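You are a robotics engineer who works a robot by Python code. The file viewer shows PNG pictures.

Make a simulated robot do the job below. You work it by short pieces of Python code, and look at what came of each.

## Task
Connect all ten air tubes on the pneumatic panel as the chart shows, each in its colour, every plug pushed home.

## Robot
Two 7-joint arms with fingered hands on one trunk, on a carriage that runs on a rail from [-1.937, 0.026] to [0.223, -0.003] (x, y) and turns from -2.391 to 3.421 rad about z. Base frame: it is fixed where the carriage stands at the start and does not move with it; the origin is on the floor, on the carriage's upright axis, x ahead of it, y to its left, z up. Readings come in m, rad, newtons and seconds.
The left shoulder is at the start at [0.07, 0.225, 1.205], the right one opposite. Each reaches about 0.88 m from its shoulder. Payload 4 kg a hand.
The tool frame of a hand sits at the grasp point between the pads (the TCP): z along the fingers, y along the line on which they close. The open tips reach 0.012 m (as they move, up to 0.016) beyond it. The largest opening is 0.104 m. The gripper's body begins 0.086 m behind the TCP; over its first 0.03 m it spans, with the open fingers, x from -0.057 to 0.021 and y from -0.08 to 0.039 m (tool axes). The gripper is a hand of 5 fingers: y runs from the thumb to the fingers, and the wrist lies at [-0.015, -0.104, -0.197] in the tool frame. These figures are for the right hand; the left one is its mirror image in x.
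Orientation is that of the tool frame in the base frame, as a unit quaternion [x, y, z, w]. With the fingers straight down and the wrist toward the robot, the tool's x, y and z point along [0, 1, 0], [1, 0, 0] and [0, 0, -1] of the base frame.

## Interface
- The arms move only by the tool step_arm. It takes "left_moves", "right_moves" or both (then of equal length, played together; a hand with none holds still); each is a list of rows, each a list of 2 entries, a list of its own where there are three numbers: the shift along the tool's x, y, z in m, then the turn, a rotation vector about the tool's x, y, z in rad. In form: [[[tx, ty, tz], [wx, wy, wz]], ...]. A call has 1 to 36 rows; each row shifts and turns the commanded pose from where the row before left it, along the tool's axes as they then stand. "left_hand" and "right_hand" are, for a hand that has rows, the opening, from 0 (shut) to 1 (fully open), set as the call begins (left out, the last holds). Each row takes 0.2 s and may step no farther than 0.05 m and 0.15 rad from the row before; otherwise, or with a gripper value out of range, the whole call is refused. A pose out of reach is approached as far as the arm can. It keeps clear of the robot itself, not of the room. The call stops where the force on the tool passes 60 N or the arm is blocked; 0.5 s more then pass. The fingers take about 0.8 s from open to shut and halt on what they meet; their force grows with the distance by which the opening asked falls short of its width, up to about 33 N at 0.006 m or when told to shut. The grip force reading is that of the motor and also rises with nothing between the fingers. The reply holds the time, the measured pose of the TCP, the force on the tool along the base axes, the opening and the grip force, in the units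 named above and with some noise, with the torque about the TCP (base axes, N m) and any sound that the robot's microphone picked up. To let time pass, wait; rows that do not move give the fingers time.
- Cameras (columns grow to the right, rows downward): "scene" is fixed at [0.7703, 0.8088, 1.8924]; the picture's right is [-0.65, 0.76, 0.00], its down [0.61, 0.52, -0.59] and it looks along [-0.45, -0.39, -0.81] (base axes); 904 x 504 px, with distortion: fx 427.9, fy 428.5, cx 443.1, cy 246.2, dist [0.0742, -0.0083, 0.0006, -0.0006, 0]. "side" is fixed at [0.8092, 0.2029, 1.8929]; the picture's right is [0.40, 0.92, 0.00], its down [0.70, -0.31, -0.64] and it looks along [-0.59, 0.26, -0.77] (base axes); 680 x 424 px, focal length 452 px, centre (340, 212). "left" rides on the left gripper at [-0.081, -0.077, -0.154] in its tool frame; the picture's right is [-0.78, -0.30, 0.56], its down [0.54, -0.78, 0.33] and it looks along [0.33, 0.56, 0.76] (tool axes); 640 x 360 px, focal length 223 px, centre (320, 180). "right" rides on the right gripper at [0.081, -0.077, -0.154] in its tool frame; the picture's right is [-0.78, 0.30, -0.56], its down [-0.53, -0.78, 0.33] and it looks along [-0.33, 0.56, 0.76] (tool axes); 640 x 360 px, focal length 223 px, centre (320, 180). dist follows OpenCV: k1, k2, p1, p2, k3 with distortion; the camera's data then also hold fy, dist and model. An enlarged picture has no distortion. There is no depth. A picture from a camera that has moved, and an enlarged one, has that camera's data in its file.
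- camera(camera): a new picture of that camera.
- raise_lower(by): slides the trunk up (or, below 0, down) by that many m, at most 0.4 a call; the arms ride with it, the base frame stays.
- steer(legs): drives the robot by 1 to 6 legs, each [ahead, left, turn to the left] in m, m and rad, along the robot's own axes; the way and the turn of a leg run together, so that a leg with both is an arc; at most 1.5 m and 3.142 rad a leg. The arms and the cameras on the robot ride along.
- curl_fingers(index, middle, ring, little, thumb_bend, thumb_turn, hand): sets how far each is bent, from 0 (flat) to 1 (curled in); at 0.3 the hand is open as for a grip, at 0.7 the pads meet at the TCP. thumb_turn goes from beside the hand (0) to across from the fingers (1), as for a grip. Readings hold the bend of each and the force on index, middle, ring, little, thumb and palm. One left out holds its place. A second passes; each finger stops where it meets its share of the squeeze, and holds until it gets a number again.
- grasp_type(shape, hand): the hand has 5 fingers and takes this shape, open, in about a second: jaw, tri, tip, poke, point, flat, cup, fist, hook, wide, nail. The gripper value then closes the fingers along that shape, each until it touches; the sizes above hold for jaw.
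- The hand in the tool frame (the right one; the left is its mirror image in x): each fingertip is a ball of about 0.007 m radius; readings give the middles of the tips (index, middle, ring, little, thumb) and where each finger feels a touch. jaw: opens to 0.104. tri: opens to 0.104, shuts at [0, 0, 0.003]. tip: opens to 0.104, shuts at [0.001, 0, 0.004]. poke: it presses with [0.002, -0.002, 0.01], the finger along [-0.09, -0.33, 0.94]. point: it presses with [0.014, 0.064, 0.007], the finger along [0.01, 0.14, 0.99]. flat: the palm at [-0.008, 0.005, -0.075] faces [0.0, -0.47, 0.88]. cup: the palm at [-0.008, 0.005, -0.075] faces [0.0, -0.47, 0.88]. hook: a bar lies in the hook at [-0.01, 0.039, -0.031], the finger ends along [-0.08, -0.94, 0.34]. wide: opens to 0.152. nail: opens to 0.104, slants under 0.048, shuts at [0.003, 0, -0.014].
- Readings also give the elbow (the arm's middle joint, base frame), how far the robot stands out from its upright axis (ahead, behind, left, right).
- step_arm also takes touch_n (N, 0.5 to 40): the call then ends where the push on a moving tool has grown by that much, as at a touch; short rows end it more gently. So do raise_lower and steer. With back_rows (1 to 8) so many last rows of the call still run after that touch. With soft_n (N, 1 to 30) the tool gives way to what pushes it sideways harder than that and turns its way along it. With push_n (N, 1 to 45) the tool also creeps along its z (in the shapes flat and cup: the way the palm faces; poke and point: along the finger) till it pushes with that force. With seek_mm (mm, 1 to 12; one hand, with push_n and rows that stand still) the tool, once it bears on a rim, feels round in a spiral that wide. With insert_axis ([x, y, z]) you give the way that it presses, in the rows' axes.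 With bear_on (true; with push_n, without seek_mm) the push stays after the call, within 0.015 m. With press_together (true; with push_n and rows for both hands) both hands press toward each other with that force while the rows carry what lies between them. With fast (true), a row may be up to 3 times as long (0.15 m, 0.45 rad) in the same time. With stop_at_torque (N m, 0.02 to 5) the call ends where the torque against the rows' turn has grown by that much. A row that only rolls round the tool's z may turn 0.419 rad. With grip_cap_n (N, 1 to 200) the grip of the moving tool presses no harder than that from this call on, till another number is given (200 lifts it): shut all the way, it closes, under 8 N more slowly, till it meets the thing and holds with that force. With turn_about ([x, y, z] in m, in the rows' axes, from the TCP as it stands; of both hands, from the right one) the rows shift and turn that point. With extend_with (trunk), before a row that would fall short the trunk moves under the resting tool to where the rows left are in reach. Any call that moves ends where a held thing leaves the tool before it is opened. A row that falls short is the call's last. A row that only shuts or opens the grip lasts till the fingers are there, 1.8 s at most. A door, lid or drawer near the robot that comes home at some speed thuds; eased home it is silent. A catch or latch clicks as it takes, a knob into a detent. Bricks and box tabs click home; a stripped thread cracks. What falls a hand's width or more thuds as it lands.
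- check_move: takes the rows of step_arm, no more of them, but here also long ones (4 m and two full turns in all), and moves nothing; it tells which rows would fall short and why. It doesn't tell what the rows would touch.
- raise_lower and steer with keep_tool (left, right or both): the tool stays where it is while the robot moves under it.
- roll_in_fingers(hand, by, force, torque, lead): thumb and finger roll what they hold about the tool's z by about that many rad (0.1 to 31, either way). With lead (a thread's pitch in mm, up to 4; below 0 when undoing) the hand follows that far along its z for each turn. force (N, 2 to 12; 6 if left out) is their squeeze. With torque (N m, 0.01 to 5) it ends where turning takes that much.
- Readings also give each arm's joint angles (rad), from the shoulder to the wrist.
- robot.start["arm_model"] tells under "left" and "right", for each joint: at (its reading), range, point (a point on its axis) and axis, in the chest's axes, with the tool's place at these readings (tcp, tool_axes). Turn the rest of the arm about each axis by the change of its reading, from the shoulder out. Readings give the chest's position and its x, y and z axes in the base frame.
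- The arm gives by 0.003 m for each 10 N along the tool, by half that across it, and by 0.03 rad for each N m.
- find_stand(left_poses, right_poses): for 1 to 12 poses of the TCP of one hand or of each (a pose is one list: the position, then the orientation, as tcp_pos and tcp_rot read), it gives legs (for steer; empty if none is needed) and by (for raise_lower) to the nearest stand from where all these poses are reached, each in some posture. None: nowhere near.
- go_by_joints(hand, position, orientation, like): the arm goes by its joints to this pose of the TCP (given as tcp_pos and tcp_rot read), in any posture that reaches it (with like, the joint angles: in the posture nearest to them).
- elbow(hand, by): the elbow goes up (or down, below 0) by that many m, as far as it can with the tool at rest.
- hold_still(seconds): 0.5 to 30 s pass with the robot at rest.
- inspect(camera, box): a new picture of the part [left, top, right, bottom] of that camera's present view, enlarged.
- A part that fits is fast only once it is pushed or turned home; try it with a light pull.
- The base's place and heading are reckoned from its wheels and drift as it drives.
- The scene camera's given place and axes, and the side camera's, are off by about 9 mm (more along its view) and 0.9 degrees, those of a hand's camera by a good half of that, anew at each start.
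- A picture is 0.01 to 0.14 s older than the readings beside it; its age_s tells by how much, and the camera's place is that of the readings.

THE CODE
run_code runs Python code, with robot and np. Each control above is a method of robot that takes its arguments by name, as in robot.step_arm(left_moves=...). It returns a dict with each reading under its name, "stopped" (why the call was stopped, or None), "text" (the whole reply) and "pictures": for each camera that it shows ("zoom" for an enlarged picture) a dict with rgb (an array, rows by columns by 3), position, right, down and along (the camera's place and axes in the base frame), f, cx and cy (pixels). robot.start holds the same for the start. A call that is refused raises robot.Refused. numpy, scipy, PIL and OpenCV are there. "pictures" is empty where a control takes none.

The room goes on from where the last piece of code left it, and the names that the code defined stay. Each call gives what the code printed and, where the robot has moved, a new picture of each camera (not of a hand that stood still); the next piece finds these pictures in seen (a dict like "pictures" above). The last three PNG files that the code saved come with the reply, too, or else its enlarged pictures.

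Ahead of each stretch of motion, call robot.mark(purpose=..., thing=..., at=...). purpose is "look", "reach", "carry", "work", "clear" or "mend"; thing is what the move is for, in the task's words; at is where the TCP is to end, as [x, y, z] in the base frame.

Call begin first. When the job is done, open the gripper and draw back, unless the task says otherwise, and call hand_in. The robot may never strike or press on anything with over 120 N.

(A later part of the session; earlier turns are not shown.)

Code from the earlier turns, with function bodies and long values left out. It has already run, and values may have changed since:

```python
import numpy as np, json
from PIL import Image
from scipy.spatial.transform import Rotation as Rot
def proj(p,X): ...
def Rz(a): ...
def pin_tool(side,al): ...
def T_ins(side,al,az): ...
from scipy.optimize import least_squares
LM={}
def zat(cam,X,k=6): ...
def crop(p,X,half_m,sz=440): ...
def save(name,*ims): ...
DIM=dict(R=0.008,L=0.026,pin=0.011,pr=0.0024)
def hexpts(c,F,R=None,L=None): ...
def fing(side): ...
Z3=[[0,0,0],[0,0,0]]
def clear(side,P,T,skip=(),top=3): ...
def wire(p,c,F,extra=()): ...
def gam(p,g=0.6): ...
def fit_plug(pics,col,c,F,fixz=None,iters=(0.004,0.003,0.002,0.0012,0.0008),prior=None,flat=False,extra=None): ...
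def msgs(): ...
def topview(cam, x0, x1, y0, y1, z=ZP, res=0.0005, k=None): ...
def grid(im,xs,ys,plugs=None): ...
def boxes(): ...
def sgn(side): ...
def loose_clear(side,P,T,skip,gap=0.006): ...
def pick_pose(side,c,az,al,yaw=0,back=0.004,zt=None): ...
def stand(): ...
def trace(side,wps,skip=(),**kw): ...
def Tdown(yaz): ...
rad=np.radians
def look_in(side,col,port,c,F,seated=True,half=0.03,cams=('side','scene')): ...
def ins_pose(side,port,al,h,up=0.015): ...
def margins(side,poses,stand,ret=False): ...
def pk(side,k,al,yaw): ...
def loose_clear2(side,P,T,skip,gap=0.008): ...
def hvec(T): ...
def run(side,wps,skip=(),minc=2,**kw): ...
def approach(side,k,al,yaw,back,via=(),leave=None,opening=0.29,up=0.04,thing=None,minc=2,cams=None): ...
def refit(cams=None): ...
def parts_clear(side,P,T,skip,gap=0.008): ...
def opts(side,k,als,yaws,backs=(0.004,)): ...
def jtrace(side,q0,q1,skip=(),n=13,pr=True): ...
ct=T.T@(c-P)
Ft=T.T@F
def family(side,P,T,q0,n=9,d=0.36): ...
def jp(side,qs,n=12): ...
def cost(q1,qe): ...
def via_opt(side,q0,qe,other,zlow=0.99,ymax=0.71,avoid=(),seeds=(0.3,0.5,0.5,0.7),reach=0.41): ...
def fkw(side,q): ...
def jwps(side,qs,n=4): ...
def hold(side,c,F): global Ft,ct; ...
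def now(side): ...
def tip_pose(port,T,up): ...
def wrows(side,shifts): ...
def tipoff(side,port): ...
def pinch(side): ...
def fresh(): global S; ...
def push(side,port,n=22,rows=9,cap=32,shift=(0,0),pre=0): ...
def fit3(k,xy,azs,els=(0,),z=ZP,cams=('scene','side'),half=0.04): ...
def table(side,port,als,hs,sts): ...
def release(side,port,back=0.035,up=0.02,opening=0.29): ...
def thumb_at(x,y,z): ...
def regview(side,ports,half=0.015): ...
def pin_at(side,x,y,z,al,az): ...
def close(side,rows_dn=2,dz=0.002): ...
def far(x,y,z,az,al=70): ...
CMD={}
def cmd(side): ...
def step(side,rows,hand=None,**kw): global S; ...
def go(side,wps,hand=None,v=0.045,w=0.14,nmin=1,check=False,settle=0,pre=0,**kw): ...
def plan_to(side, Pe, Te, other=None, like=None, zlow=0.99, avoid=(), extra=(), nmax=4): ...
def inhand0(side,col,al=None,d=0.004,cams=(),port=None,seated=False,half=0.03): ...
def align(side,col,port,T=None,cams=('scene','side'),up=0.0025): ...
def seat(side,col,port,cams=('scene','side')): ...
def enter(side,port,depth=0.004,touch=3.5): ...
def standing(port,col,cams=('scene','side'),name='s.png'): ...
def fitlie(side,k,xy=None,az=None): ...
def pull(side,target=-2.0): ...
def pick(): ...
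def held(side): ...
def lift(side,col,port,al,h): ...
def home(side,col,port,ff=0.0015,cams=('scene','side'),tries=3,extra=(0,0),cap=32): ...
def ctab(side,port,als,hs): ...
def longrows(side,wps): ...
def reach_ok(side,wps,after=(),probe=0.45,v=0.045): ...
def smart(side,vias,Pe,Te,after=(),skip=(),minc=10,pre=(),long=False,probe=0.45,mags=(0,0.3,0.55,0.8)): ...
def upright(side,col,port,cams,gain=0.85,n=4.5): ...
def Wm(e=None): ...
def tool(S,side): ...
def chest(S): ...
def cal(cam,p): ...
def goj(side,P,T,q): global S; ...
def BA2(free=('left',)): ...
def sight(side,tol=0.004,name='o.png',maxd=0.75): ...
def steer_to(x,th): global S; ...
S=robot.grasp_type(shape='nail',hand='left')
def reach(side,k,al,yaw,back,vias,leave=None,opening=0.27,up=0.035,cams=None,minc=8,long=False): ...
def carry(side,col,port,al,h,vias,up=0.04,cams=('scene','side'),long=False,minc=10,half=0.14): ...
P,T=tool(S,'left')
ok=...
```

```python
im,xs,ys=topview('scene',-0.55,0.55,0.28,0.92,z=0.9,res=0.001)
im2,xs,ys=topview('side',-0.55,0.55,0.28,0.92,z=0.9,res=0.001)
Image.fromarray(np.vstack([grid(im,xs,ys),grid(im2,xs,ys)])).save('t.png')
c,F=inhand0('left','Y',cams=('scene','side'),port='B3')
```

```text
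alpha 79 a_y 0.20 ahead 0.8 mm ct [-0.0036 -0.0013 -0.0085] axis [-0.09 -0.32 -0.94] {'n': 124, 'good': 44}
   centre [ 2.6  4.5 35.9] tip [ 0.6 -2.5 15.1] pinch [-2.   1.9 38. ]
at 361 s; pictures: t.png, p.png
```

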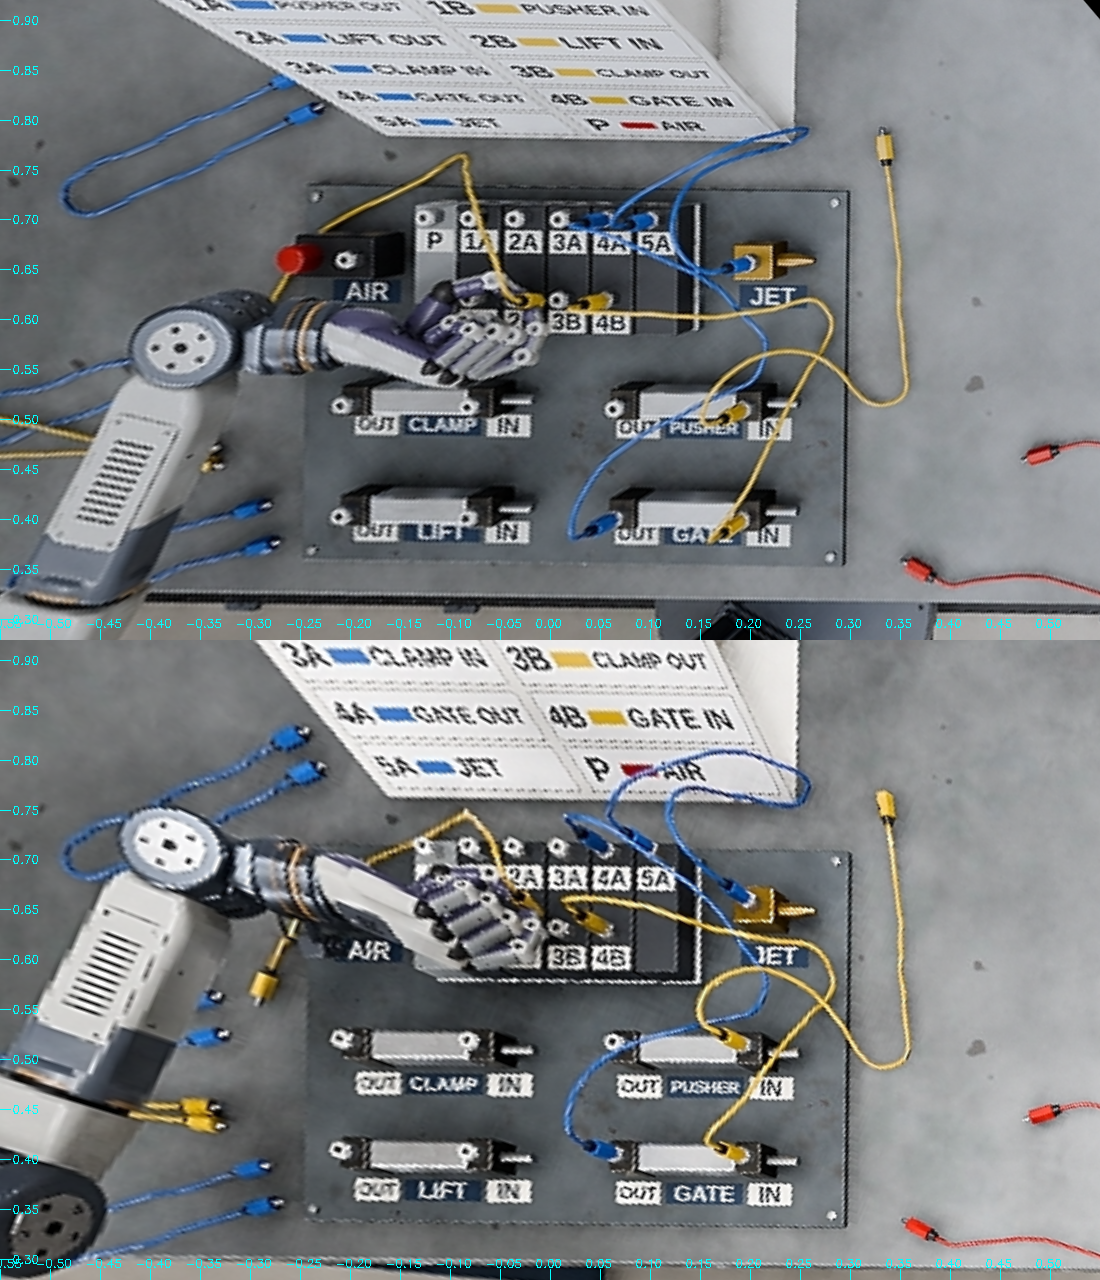

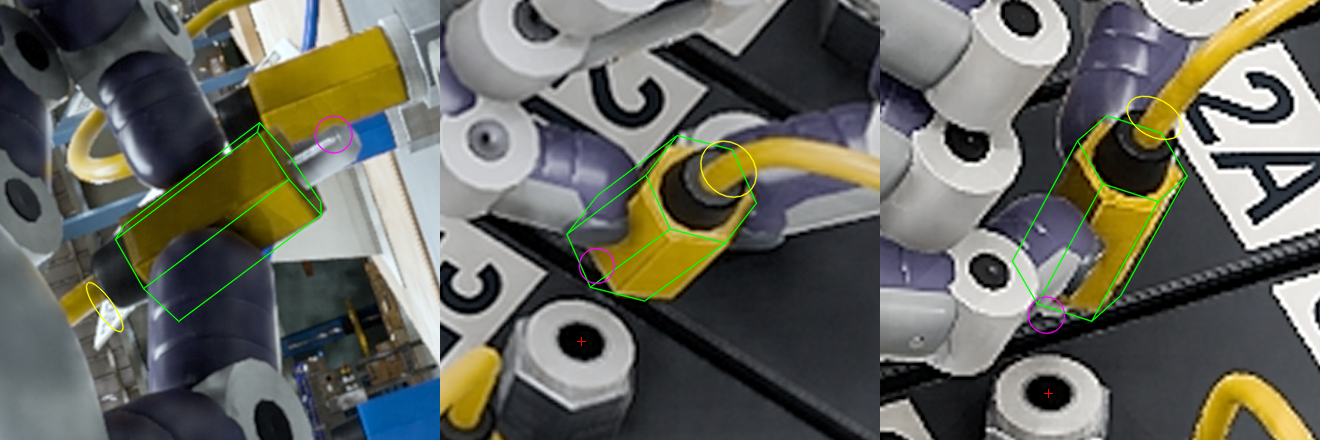

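```python
side='left';P,T=tool(S,side); pn=pinch(side); c0,F0=now(side)
pics=[crop(zat(side,c0,3.5),c0,0.03,440)]+[crop(zat(k,c0),c0,0.03,440) for k in ('scene','side')]
res=[]
for al in (72,80):
  for ay in (0,0.1):
    for r in (0,0.35,-0.35):
        a=pin_tool(side,rad(al))+np.array([0,ay,0]); a=T@a/np.linalg.norm(a); y=T[:,1]-a*(a@T[:,1]); y/=np.linalg.norm(y); F=np.stack([np.cross(y,a),y,a],1)
        c,F,i=fit_plug(pics,'Y',c0,F@Rz(r),prior=(0.004,0.25)); res.append((i['good'],c,F)); print(al,ay,r,np.round((c-LM['B3'])*1e3,1),np.round(F[:,2],2),i)
g,c,F=max(res,key=lambda r:r[0]); save('p.png',*[wire(gam(p,0.8),c,F,[LM['B3']]) for p in pics])
```

```text
72 0 0 [ 2.8  5.3 35.9] [-0.07 -0.25 -0.97] {'n': 121, 'good': 30}
72 0 0.35 [ 2.7  5.3 36. ] [-0.1  -0.26 -0.96] {'n': 123, 'good': 31}
72 0 -0.35 [ 3.1  5.4 36.1] [-0.03 -0.24 -0.97] {'n': 106, 'good': 35}
72 0.1 0 [ 3.1  5.3 36. ] [-0.05 -0.25 -0.97] {'n': 122, 'good': 36}
72 0.1 0.35 [ 2.7  5.3 35.9] [-0.11 -0.26 -0.96] {'n': 122, 'good': 33}
72 0.1 -0.35 [ 3.1  5.4 36.1] [-0.04 -0.24 -0.97] {'n': 112, 'good': 37}
80 0 0 [ 2.6  5.2 35.7] [-0.1  -0.26 -0.96] {'n': 121, 'good': 36}
80 0 0.35 [ 2.7  5.3 35.9] [-0.11 -0.26 -0.96] {'n': 122, 'good': 33}
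80 0 -0.35 [ 3.   5.4 36.1] [-0.04 -0.25 -0.97] {'n': 112, 'good': 37}
80 0.1 0 [ 2.6  5.2 35.8] [-0.12 -0.26 -0.96] {'n': 122, 'good': 33}
80 0.1 0.35 [ 2.6  5.2 35.9] [-0.12 -0.27 -0.96] {'n': 121, 'good': 33}
80 0.1 -0.35 [ 2.7  4.5 35.9] [-0.1  -0.32 -0.94] {'n': 126, 'good': 44}
at 361 s; pictures: p.png
```

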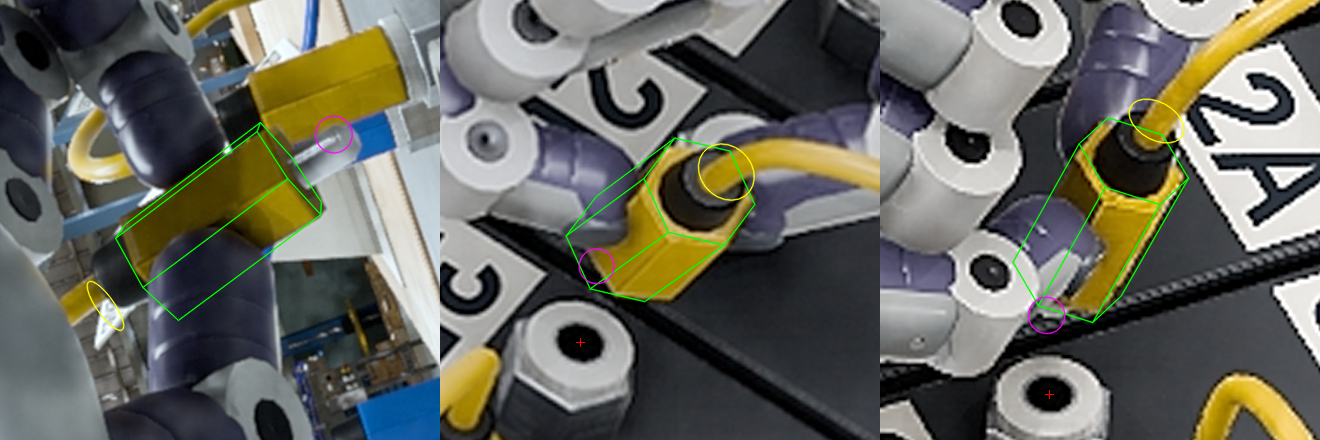

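```python
pics=[crop(zat(side,c0,4),c0,0.028,600)]+[crop(zat(k,c0),c0,0.028,600) for k in ('scene','side')]
save('p.png',*[gam(p,0.7) for p in pics])
```

```text
at 361 s; pictures: p.png
```

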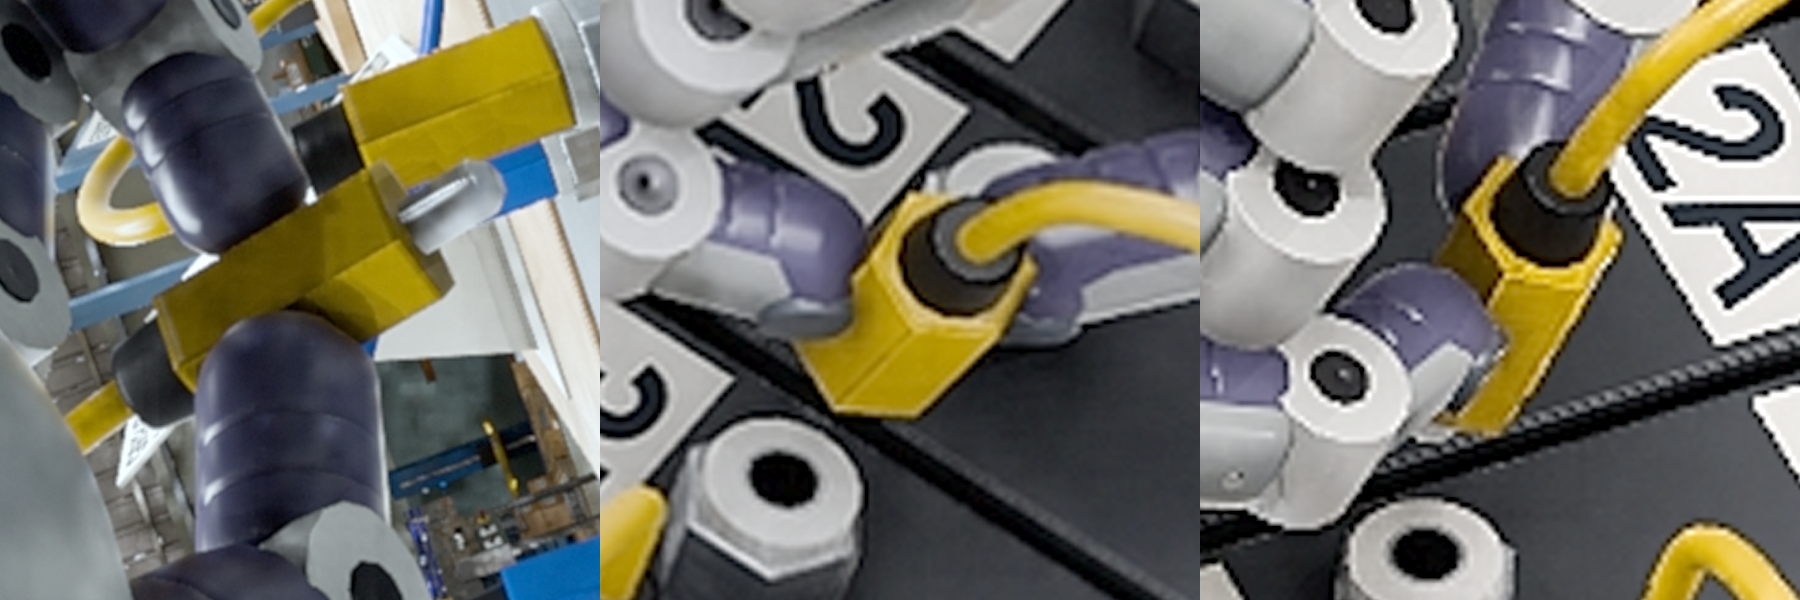

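```python
def fit_pts(pics,marks,c,F):
    # marks: per picture list of (u,v,kind) kind: 'f' front corner,'r' rear corner,'t' stem tip
    best=None
    for r in np.arange(0,1.04,0.17):
        F1=F@Rz(r)
        def res(x):
            cc=c+x[:3]; FF=F1@Rot.from_rotvec(x[3:6]*50).as_matrix(); H=hexpts(cc,FF); out=[]
            for p,m in zip(pics,marks):
                uv=proj(p,H); ppm=p['f']/((cc-p['position'])@p['along'])
                for u,v,k in m:
                    q=proj(p,cc+FF[:,2]*0.0205)[None] if k=='t' else uv[:6] if k=='f' else uv[6:]
                    d=q-[u,v]; out+=list(d[np.argmin((d**2).sum(1))]/ppm*1e3)
            return out
        s=least_squares(res,np.zeros(6),x_scale=1e-3)
        if best is None or s.cost<best[0]: best=(s.cost,c+s.x[:3],F1@Rot.from_rotvec(s.x[3:]*50).as_matrix(),s.fun)
    print('rms mm',np.sqrt(np.mean(np.square(best[3]))).round(2),np.round(best[3],1)); return best[1],best[2]
marks=[[(487,185,'t'),(370,168,'f'),(398,237,'f'),(440,295,'f'),(155,303,'r'),(178,365,'r')],
 [(315,333,'r'),(400,330,'r'),(435,265,'r'),(268,262,'r'),(308,197,'r'),(232,412,'f'),(317,415,'f'),(193,345,'f')],
 [(305,275,'r'),(385,282,'r'),(422,232,'r'),(265,208,'r'),(303,155,'r'),(305,432,'f')]]
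c,F=fit_pts(pics,marks,c0,F0); print(np.round((c-LM['B3'])*1e3,1),F[:,2],np.round((c+F[:,2]*0.022-LM['B3'])*1e3,1))
c2,F2=fit_pts(pics[1:],marks[1:],c0,F0); print(np.round((c2-LM['B3'])*1e3,1),F2[:,2],np.round((c2+F2[:,2]*0.022-LM['B3'])*1e3,1))
save('p.png',*[wire(gam(p,0.7),c2,F2,[LM['B3']]) for p in pics]); print(DIM)
```

```text
rms mm 0.51 [ 0.7  0.2 -0.2  0.3  0.   0.3  0.7  0.9 -0.1  0.3 -0.1  1.2  0.3 -0.1  0.2  0.  -0.1 -0.6 -0.2 -0.1 -0.9 -0.7 -0.2 -0.1 -0.4 -0.5 -1.3 -0.3  0.8  0.1  0.8
  0.3  0.1 -0.1 -0.1  0.3 -0.9  0.2 -0.3  0.6]
[ 1.6  4.8 35.1] [-0.1913 -0.2457 -0.9503] [-2.6 -0.7 14.2]
rms mm 0.3 [ 0.1 -0.2  0.1  0.4  0.3  0.  -0.  -0.3 -0.3 -0.7  0.4  0.1  0.3  0.1 -0.4 -0.3  0.3 -0.1  0.4  0.5  0.3  0.2 -0.2 -0.  -0.4  0.  -0.1  0.4]
[ 1.2  5.4 34.6] [-0.203  -0.2134 -0.9556] [-3.3  0.7 13.6]
{'R': 0.008, 'L': 0.024, 'pin': 0.01, 'pr': 0.0025}
at 361 s; pictures: p.png
```

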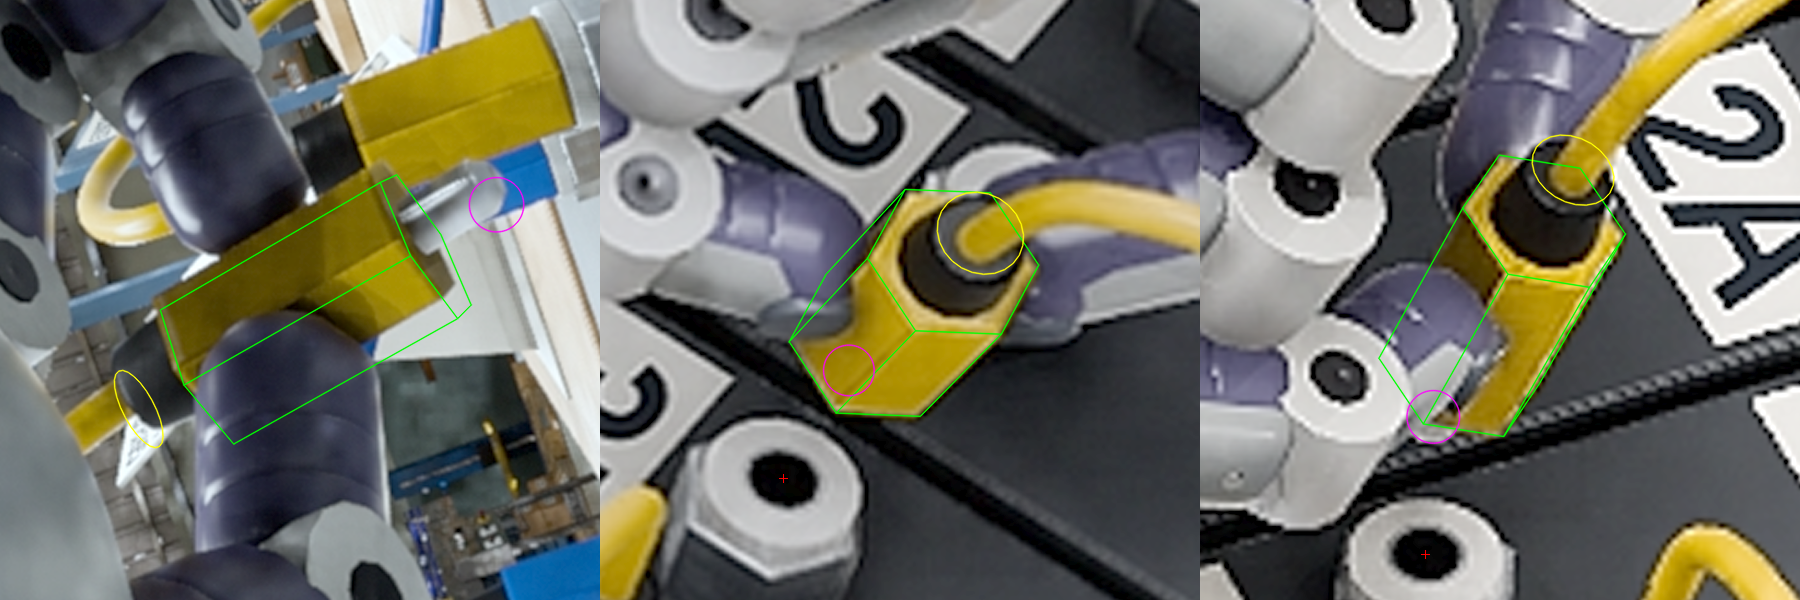

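```python
hold(side,c2,F2)
for h in (30,36):
  for al in (64,68,72,76):
    T=T_ins(side,rad(al),rad(h)); a=T@Ft[:,2]
    print(h,al,'axis',np.round(a,2),clear(side,*tip_pose('B3',T,0.0),skip=('B3',),top=2),clear(side,*ins_pose(side,'B3',al,h,0.0135),skip=('B3',),top=2), reach_ok(side,[tip_pose('B3',T,0.0)],probe=0))
fing(side); print(S['left_opening'])
```

```text
30 64 axis [-0.23 -0.19 -0.96] [(19, 'idx', 'B4*'), (20, 'cam', 'manifold')] [(15, 'thumb', 'manifold'), (15, 'thumb', 'B2')] (True, 'every row is in reach')
30 68 axis [-0.17 -0.16 -0.97] [(14, 'cam', 'manifold'), (17, 'cam', 'air')] [(11, 'cam', 'air'), (12, 'cam', 'manifold')] (True, 'every row is in reach')
30 72 axis [-0.11 -0.12 -0.99] [(11, 'cam', 'manifold'), (12, 'cam', 'air')] [(10, 'cam', 'air'), (10, 'cam', 'manifold')] (False, 'left hand would fall short: row 2 (row 2: joint 7 at its end (1 is at the shoulder); short by 0.005 m and 0.07 rad; another posture of the arm reaches the last pose; with extend_with the robot looks for a place from which the rows are in reach)')
30 76 axis [-0.05 -0.09 -0.99] [(10, 'cam', 'manifold'), (11, 'cam', 'plate')] [(-1, 'cam', 'plate'), (8, 'thumb', 'B2')] (False, 'left hand would fall short: row 2 (row 2: joint 7 at its end (1 is at the shoulder); short by 0.005 m and 0.087 rad; another posture of the arm reaches the last pose; with extend_with the robot looks for a place from which the rows are in reach)')
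36 64 axis [-0.21 -0.21 -0.96] [(16, 'idx', 'B4*'), (18, 'cam', 'manifold')] [(14, 'cam', 'manifold'), (14, 'thumb', 'B2')] (True, 'every row is in reach')
36 68 axis [-0.15 -0.17 -0.97] [(12, 'cam', 'manifold'), (18, 'idx', 'B4*')] [(9, 'cam', 'manifold'), (12, 'thumb', 'B2')] (True, 'every row is in reach')
36 72 axis [-0.1  -0.13 -0.99] [(8, 'cam', 'manifold'), (20, 'idx', 'B4*')] [(8, 'cam', 'manifold'), (9, 'thumb', 'B2')] (False, 'left hand would fall short: row 1 (row 1: joint 7 at its end (1 is at the shoulder); short by 0.004 m and 0.035 rad; another posture of the arm reaches the last pose; with extend_with the robot looks for a place from which the rows are in reach)')
36 76 axis [-0.04 -0.09 -0.99] [(7, 'cam', 'manifold'), (11, 'cam', 'plate')] [(-1, 'cam', 'plate'), (6, 'cam', 'manifold')] (False, 'left hand would fall short: row 2 (row 2: joint 7 at its end (1 is at the shoulder); short by 0.006 m and 0.105 rad; another posture of the arm reaches the last pose; with extend_with the robot looks for a place from which the rows are in reach)')
{'opening': 0.0068, 'finger_force': 10.7, 'finger forces': [11.0, 0.0, 0.1, 0.0, 10.8, 0.0], 'bend': [0.75, 1.0, 1.0, 1.0, 0.5, 1.0], 'touch': [[-0.0049, 0.0046, -0.0089], None, None, None, [-0.0041, -0.0077, -0.0118]], 'wrist_force': [-0.3, -0.2, -0.3], 'wrist_torque': [0.03, -0.01, 0.02]} tips [-0.004, 0.01, -0.0134] [-0.0039, -0.0138, -0.0148] stopped None
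0.0068
at 361 s; pictures: scene, side
```

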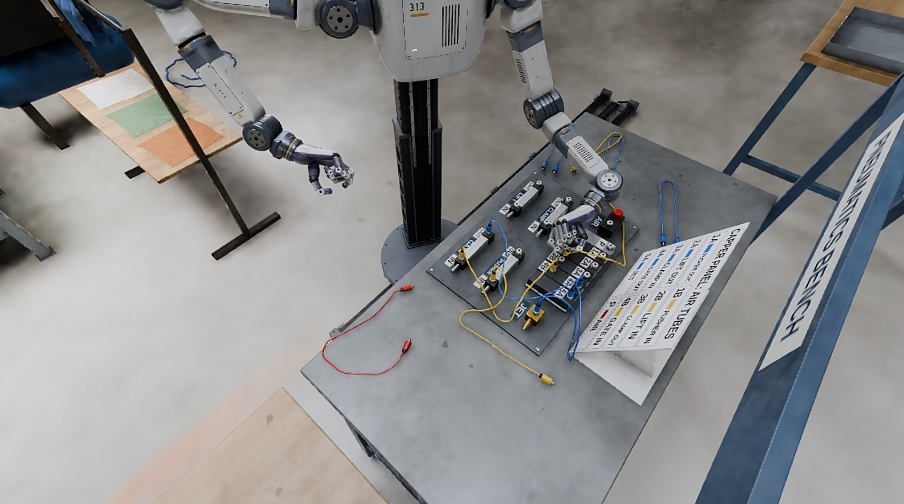

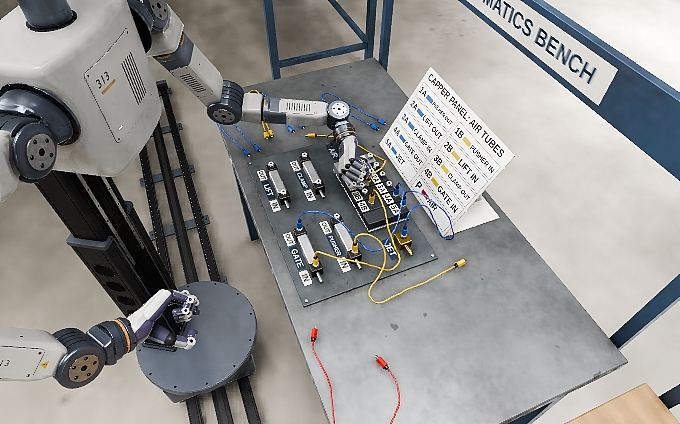

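```python
def inhand0(side,col,al=None,d=0.004,cams=(),port=None,seated=False,half=0.03):
    P,T=tool(S,side); pn=pinch(side); own='-' not in cams; cams=[k for k in cams if k!='-']
    if al is None: c,F=now(side); rolls=(0,)
    else: a=T@pin_tool(side,rad(al)); F=np.stack([np.cross(T[:,1],a),T[:,1],a],1); c=pn+a*d; rolls=(0,0.35,-0.35)
    pics=[crop(zat(side,c,3.5),c,half,440)]+[crop(zat(k,c),c,half,440) for k in cams]
    def ex(c,F):
        v=pn-c; v=v-F[:,2]*(v@F[:,2]); r=list(T.T@v/([0.002,0.0007,0.002] if own else [0.004,0.002,0.004]))
        if seated: r+=list((c+F[:,2]*(c[2]-LM[port][2]+0.001)-LM[port])[:2]/0.0004)
        return r
    res=[fit_plug(pics if own else pics[1:],col,c,F@Rz(r),prior=(0.004,0.25),extra=ex) for r in rolls]; c,F,i=max(res,key=lambda r:r[2]['good']); hold(side,c,F)
    save('p.png',*[wire(gam(p,0.8),c,F,[LM[port]] if port else []) for p in pics])
    print('alpha %.0f a_y %.2f ahead %.1f mm'%(np.degrees(np.arctan2(Ft[0,2]*sgn(side)[0],Ft[2,2])),Ft[1,2],1e3*(c-pn)@F[:,2]),'ct',np.round(ct,4),'axis',np.round(F[:,2],2),i)
    if port: print('   centre',np.round((c-LM[port])*1e3,1),'tip',np.round((c+F[:,2]*0.022-LM[port])*1e3,1),'pinch',np.round((pn-LM[port])*1e3,1))
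    return c,F
FX=('-','scene','side')
T=T_ins('left',rad(69),rad(35)); print(reach_ok('left',[tip_pose('B3',T,0.0025)],probe=0))
robot.mark(purpose='carry',thing='yellow air tube plug to port 3B',at=tip_pose('B3',T,0.0025)[0].round(3).tolist())
c,F=align('left','Y','B3',T,cams=FX)
```

```text
(True, 'every row is in reach')
go 4 rows; stopped None err mm [-0.6  0.1  0.5] deg [0.  0.2 0.2] F [-0.4, -0.7, -0.7] open 0.0068 q [ 0.26  0.28  0.09  1.1   1.56 -1.24 -3.  ] []
alpha 80 a_y 0.07 ahead 3.6 mm ct [-0.0065 -0.0028 -0.0081] axis [-0.12 -0.16 -0.98] {'n': 100, 'good': 71}
   centre [ 2.4  3.4 22.9] tip [-0.2 -0.2  1.4] pinch [-0.9 -0.  27.5]
at 362 s; pictures: scene, left, side, p.png
```

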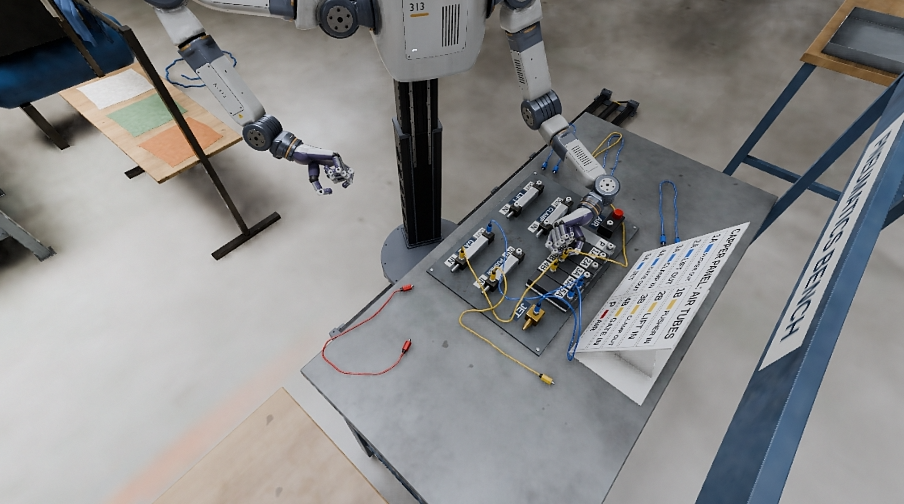

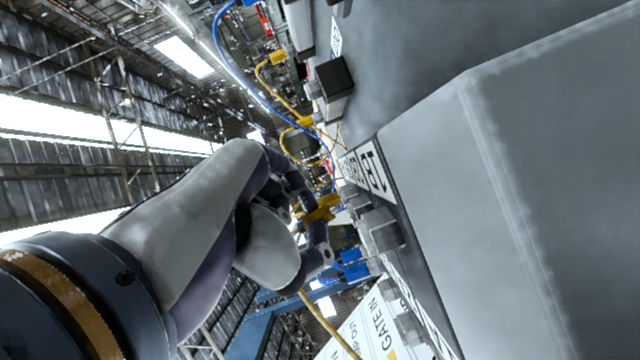

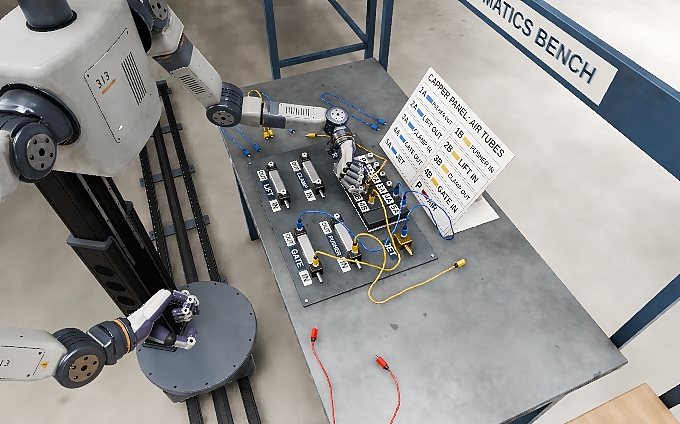

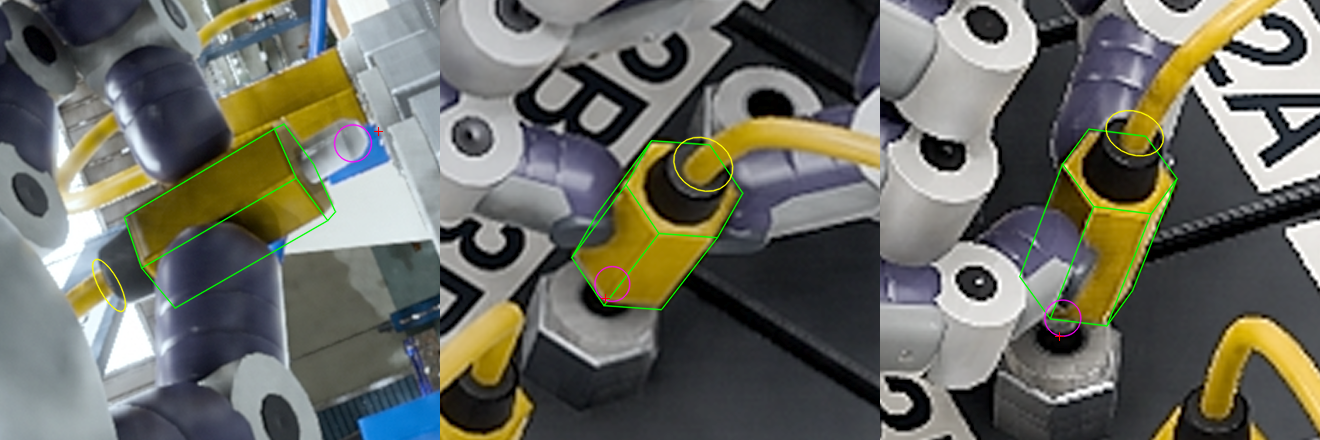

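```python
ok=seat('left','Y','B3',cams=FX); fing('left')
```

```text
enter None tip [-1.  -0.8 -2.5] F [0.4, 1.5, 2.8] [13.2, 0.0, 0.0, 0.1, 15.6, 0.1]
alpha 75 a_y 0.08 ahead 4.3 mm ct [-0.0056 -0.0027 -0.0078] axis [-0.05 -0.13 -0.99] {'n': 100, 'good': 68}
   centre [ 2.   3.2 19.7] tip [ 1.   0.3 -2. ] pinch [-1.9 -0.5 24.7]
None [0.9, 4.4, 5.6]
alpha 70 a_y 0.01 ahead 5.1 mm ct [-0.0057 -0.0031 -0.0081] axis [-0.01 -0.03 -1.  ] {'n': 104, 'good': 78}
   centre [ 0.9  0.8 18.6] tip [ 0.7  0.2 -3.4] pinch [-2.8 -2.4 23.8]
{'opening': 0.0059, 'finger_force': 24.3, 'finger forces': [21.0, 0.0, 0.1, 0.1, 25.8, 0.0], 'bend': [0.75, 1.0, 1.0, 1.0, 0.5, 1.0], 'touch': [[-0.0022, 0.0046, -0.0094], None, None, None, [-0.0054, -0.0088, -0.0097]], 'wrist_force': [0.9, 4.4, 5.6], 'wrist_torque': [0.07, 0.04, -0.01]} tips [-0.0032, 0.0079, -0.0136] [-0.0021, -0.0131, -0.0154] stopped None
at 365 s; pictures: scene, left, side, p.png
```

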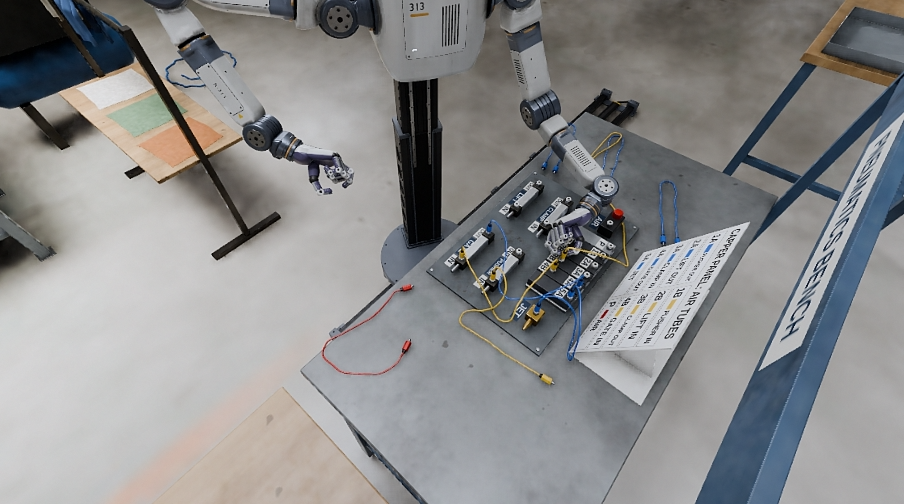

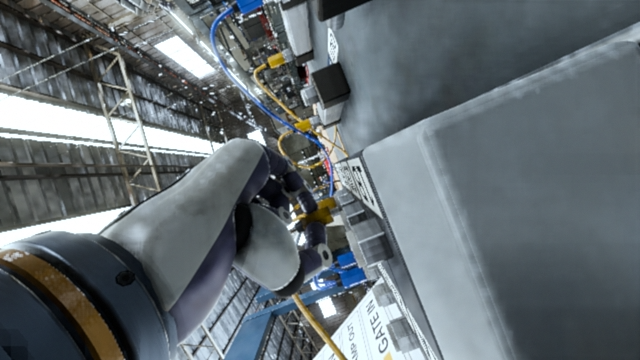

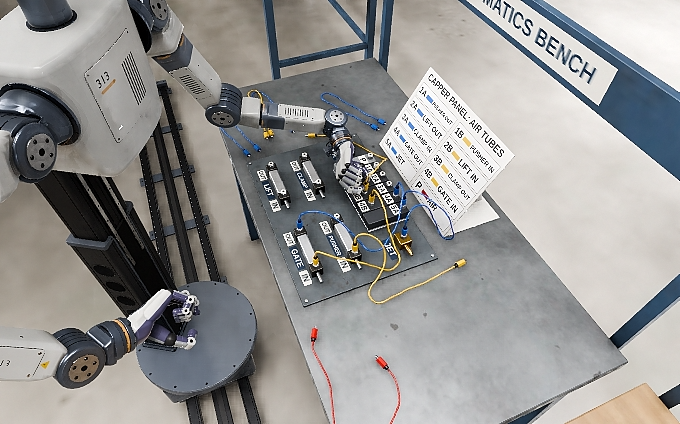

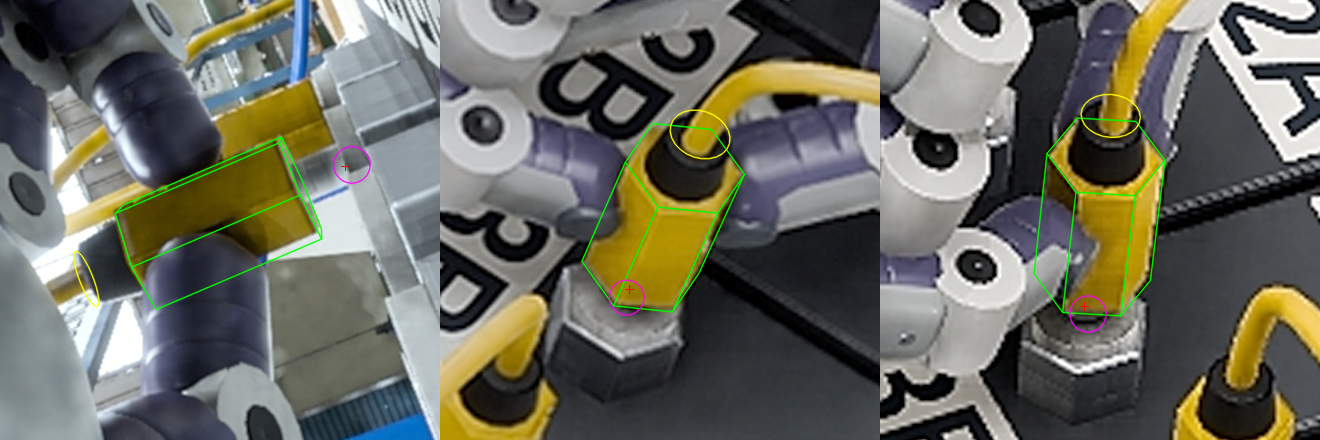

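```python
sn=home('left','Y','B3',cams=FX); fing('left')
```

```text
push None [2.6, 5.2, 5.2] [25.7, 0.0, 0.0, 0.0, 31.9, 0.0] 0.0057 pinch off [-3.  -2.4 23.8] []
alpha 70 a_y 0.02 ahead 5.3 mm ct [-0.0059 -0.0031 -0.008 ] axis [-0.   -0.03 -1.  ] {'n': 103, 'good': 76}
   centre [ 0.7  0.8 18.4] tip [ 0.7  0.1 -3.6] pinch [-3.  -2.4 23.8]
lean [0.003 0.031]
push None [1.9, 6.2, 6.9] [26.6, 0.0, 0.1, 0.0, 32.5, 0.1] 0.0053 pinch off [-3.  -2.5 23.8] []
alpha 70 a_y 0.02 ahead 5.2 mm ct [-0.0058 -0.0032 -0.008 ] axis [-0.01 -0.03 -1.  ] {'n': 103, 'good': 69}
   centre [ 0.8  0.8 18.5] tip [ 0.6  0.2 -3.5] pinch [-3.  -2.5 23.8]
lean [0.007 0.029]
push None [1.4, 6.2, 6.8] [26.8, 0.0, 0.0, 0.0, 32.6, 0.1] 0.0053 pinch off [-2.1 -2.3 22.2] []
alpha 70 a_y 0.01 ahead 4.4 mm ct [-0.0055 -0.0038 -0.0086] axis [-0.01 -0.02 -1.  ] {'n': 104, 'good': 73}
   centre [ 0.8  0.7 17.7] tip [ 0.6  0.2 -4.3] pinch [-2.1 -2.3 22.2]
{'opening': 0.0053, 'finger_force': 31.9, 'finger forces': [26.8, 0.0, 0.0, 0.0, 32.6, 0.1], 'bend': [0.75, 1.0, 1.0, 1.0, 0.5, 1.0], 'touch': [[-0.0034, 0.0051, -0.0083], None, None, None, [-0.0044, -0.009, -0.0094]], 'wrist_force': [1.4, 6.2, 6.8], 'wrist_torque': [0.11, 0.04, -0.03]} tips [-0.0032, 0.0079, -0.0136] [-0.0022, -0.0138, -0.0143] stopped None
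at 366 s; pictures: scene, side, p.png
```

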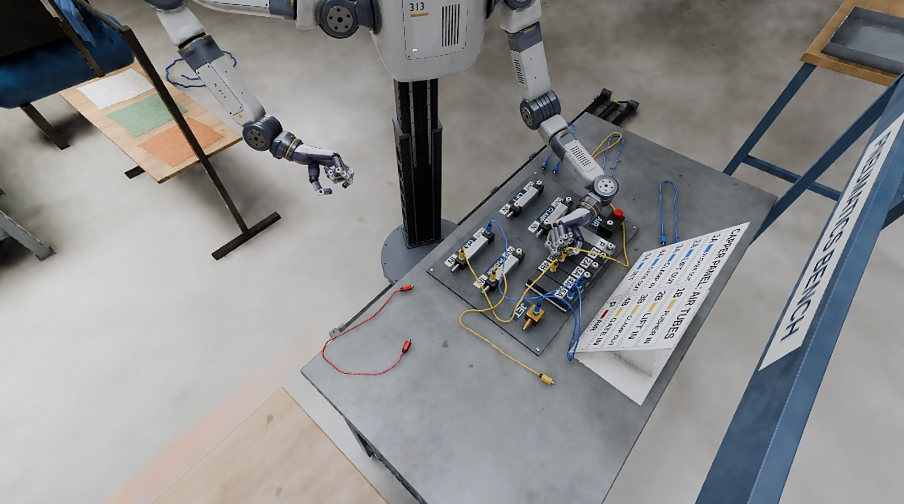

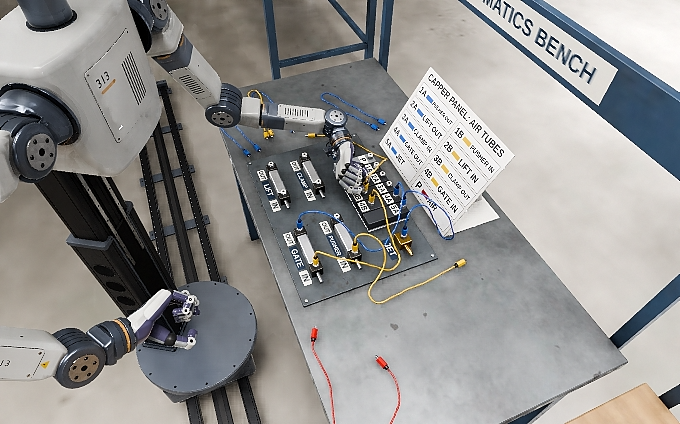

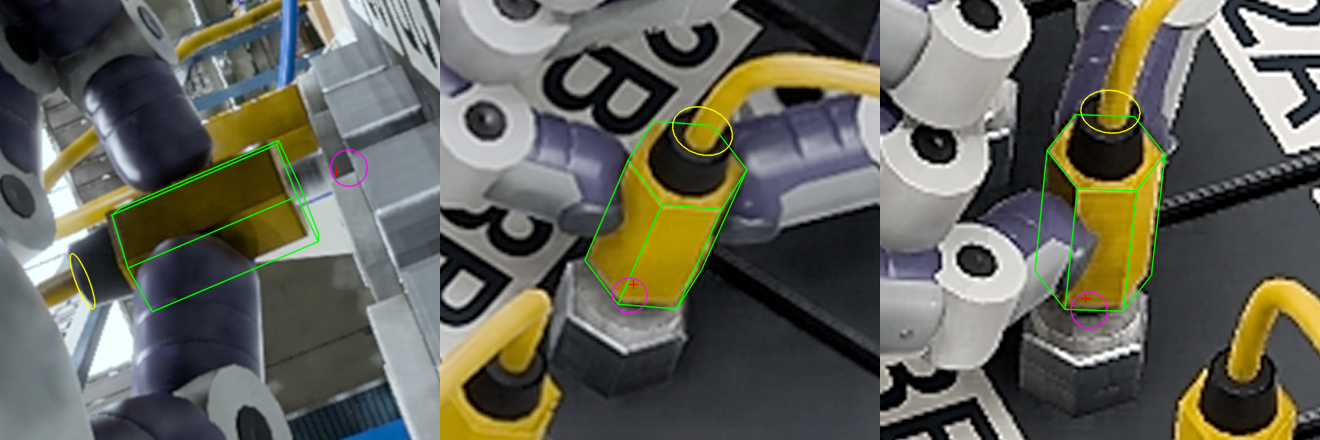

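```python
print(S['text']); print(S['left_joint angles'])
```

```text
t: 365.9
left_tcp_pos: [0.0346, 0.6282, 0.9412]
left_tcp_rot: [0.785, 0.251, 0.54, -0.172]
left_wrist_force: [1.4, 6.2, 6.8]
left_wrist_torque: [0.11, 0.04, -0.03]
left_opening: 0.0053
left_finger_force: 31.9
left_shape: nail
left_bend: [0.75, 1.0, 1.0, 1.0, 0.5, 1.0]
left_finger forces: [26.8, 0.0, 0.0, 0.0, 32.6, 0.1]
left_fingertips: [[-0.0032, 0.0079, -0.0136], [0.0089, -0.0023, -0.059], [0.0249, -0.004, -0.0666], [0.0377, -0.0052, -0.0701], [-0.0022, -0.0138, -0.0143]]
left_touch: [[-0.0034, 0.0051, -0.0083], -, -, -, [-0.0044, -0.009, -0.0094]]
left_joint angles: [0.251, 0.271, 0.101, 1.093, 1.566, -1.243, -3.019]
left_elbow: [-0.2747, 0.3177, 1.1032]
left hand out of reach, approached as far as the arm can: row 1 (row 1: joint 7 at its end (1 is at the shoulder); short by 0.0 m and 0.0 rad)
right_tcp_pos: [0.3563, 0.1165, 1.1017]
right_tcp_rot: [-0.52, 0.717, 0.27, 0.377]
right_wrist_force: [0.0, 0.9, -0.3]
right_wrist_torque: [0.01, 0.0, 0.0]
right_opening: 0.0285
right_finger_force: 0.2
right_shape: nail
right_bend: [0.71, 0.93, 0.95, 0.96, 0.5, 1.0]
right_finger forces: [0.1, 0.1, 0.1, 0.1, 0.0, 0.0]
right_fingertips: [[0.0019, 0.0214, -0.0134], [-0.0088, -0.0038, -0.0477], [-0.0247, -0.0066, -0.055], [-0.0364, -0.0076, -0.062], [0.0035, -0.0221, -0.0148]]
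right_joint angles: [-0.005, 1.874, -1.033, 2.196, 0.632, 0.562, -0.895]
right_elbow: [0.4113, -0.2285, 1.5016]
left joints allow a turn about the tool's z of: [0.0, -1.92]
trunk travel left (down, up): [-0.911, 0.029]
robot x, y, heading: [-0.1001, 0.0013, 1.006]
stands out: [0.61, 1.188, 1.818, 0.623]
chest position: [-0.0993, 0.002, 1.4161]
chest axes: [[0.5365, 0.8439, -0.0002], [-0.8439, 0.5365, 0.0], [0.0001, 0.0001, 1.0]]
[0.251, 0.271, 0.101, 1.093, 1.566, -1.243, -3.019]
at 366 s; pictures: none, as the robot has not moved
```

```python
side='left'; P,T=tool(S,side); c,F=now(side); X=c-F[:,2]*((c-pinch(side))@F[:,2]); x=T.T@(X-P)
T2=T_ins(side,rad(64),rad(35)); rv=Rot.from_matrix(T.T@T2).as_rotvec(); print(rv)
rows=[[[0,0,0],(rv/2).tolist()]]*2
print(robot.check_move(left_moves=rows+[[(T2.T@[0,0,-0.015]).tolist(),[0,0,0]]])['text'][:200])
sh=(T.T@np.array([0.0002,0.0004,0])).tolist()
step(side,[[sh,(rv/2).tolist()]]*2+[Z3],turn_about=x.tolist()); CMD.pop(side,None)
P2,T2m=tool(S,side); ct=T2m.T@(c-P2); Ft=T2m.T@F
print(S['left_wrist_force'],S['left_joint angles'],msgs())
c,F=inhand0(side,'Y',cams=FX,port='B3',seated=True)
```

```text
[-0.0051 -0.0878  0.0034]
every row is in reach
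left fingertips at the last pose, as now bent (base frame): [[0.027, 0.61, 0.926], [-0.009, 0.598, 0.957], [-0.009, 0.601, 0.974], [-0.009, 0.603, 0.987], [0.014, 0.628, 0.927]]
[3.7, 5.5, 7.7] [0.271, 0.291, 0.063, 1.11, 1.513, -1.243, -2.908] []
alpha 70 a_y 0.02 ahead 4.8 mm ct [-0.0049 -0.0035 -0.0073] axis [-0.07 -0.07 -0.99] {'n': 104, 'good': 74}
   centre [ 2.   1.7 17.3] tip [ 0.4  0.2 -4.6] pinch [-1.9 -2.1 22.6]
at 367 s; pictures: scene, left, side, p.png
```

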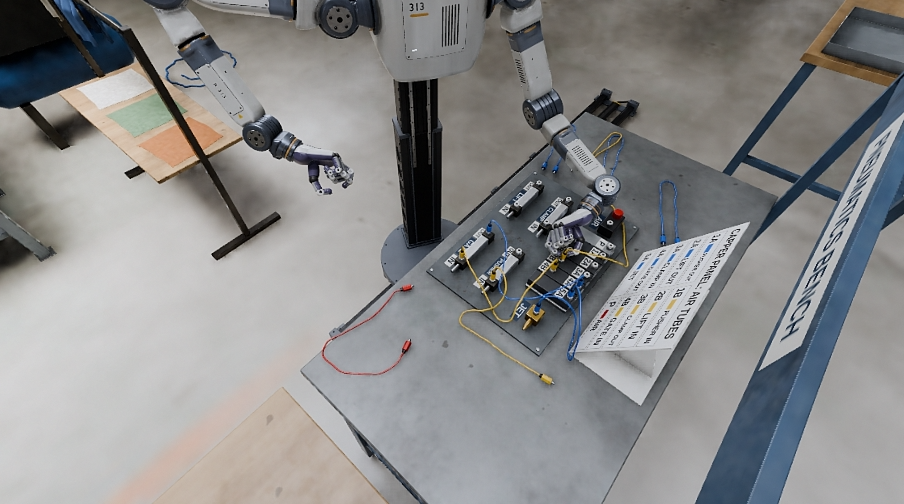

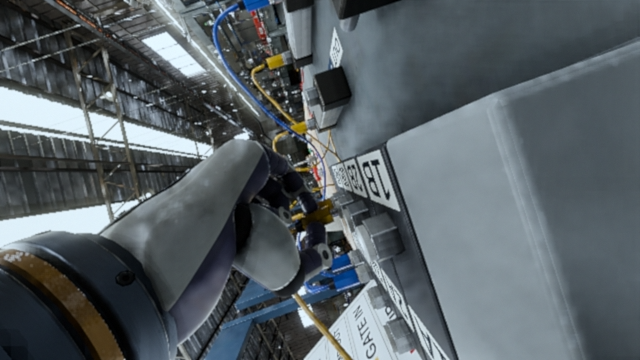

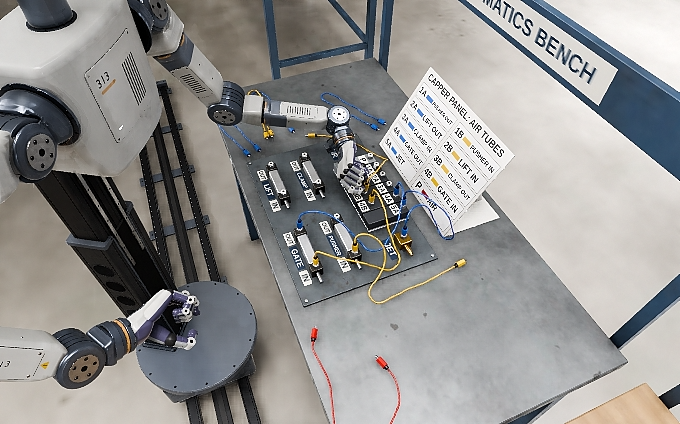

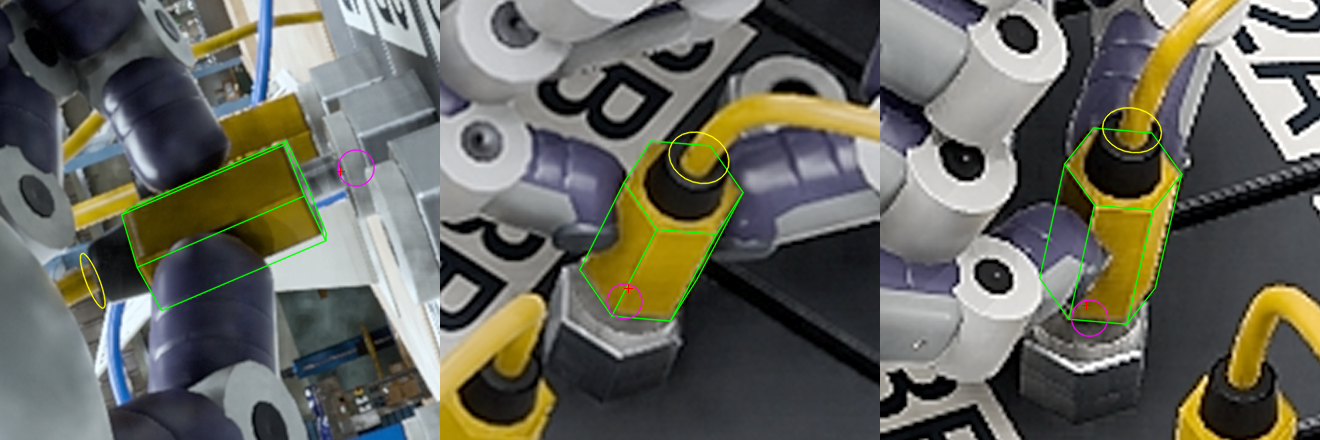

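```python
P,T=tool(S,side)
sn=push(side,'B3',n=22,rows=7,shift=np.array([-0.0012,-0.0012])-T[:2,1]*0.0008)
c,F=inhand0(side,'Y',cams=FX,port='B3',seated=True); fing(side)
```

```text
push None [3.4, 3.5, 20.2] [32.4, 0.1, 0.1, 0.0, 33.6, 0.0] 0.0048 pinch off [-1.5 -3.  14.2] ['heard: snap']
alpha 67 a_y -0.04 ahead 1.7 mm ct [-0.0008 -0.002  -0.0091] axis [-0.05  0.01 -1.  ] {'n': 102, 'good': 73}
   centre [ 1.1  0.1 12.4] tip [-0.1  0.3 -9.5] pinch [-1.5 -3.  14.2]
{'opening': 0.0048, 'finger_force': 31.5, 'finger forces': [32.4, 0.1, 0.1, 0.0, 33.6, 0.0], 'bend': [0.74, 1.0, 1.0, 1.0, 0.5, 1.0], 'touch': [[-0.0013, 0.0056, -0.008], None, None, None, [-0.0005, -0.0079, -0.0094]], 'wrist_force': [3.4, 3.5, 20.2], 'wrist_torque': [-0.04, 0.04, 0.04]} tips [-0.0037, 0.0098, -0.0125] [0.0019, -0.0118, -0.0143] stopped None
at 369 s; pictures: scene, left, side, p.png
```

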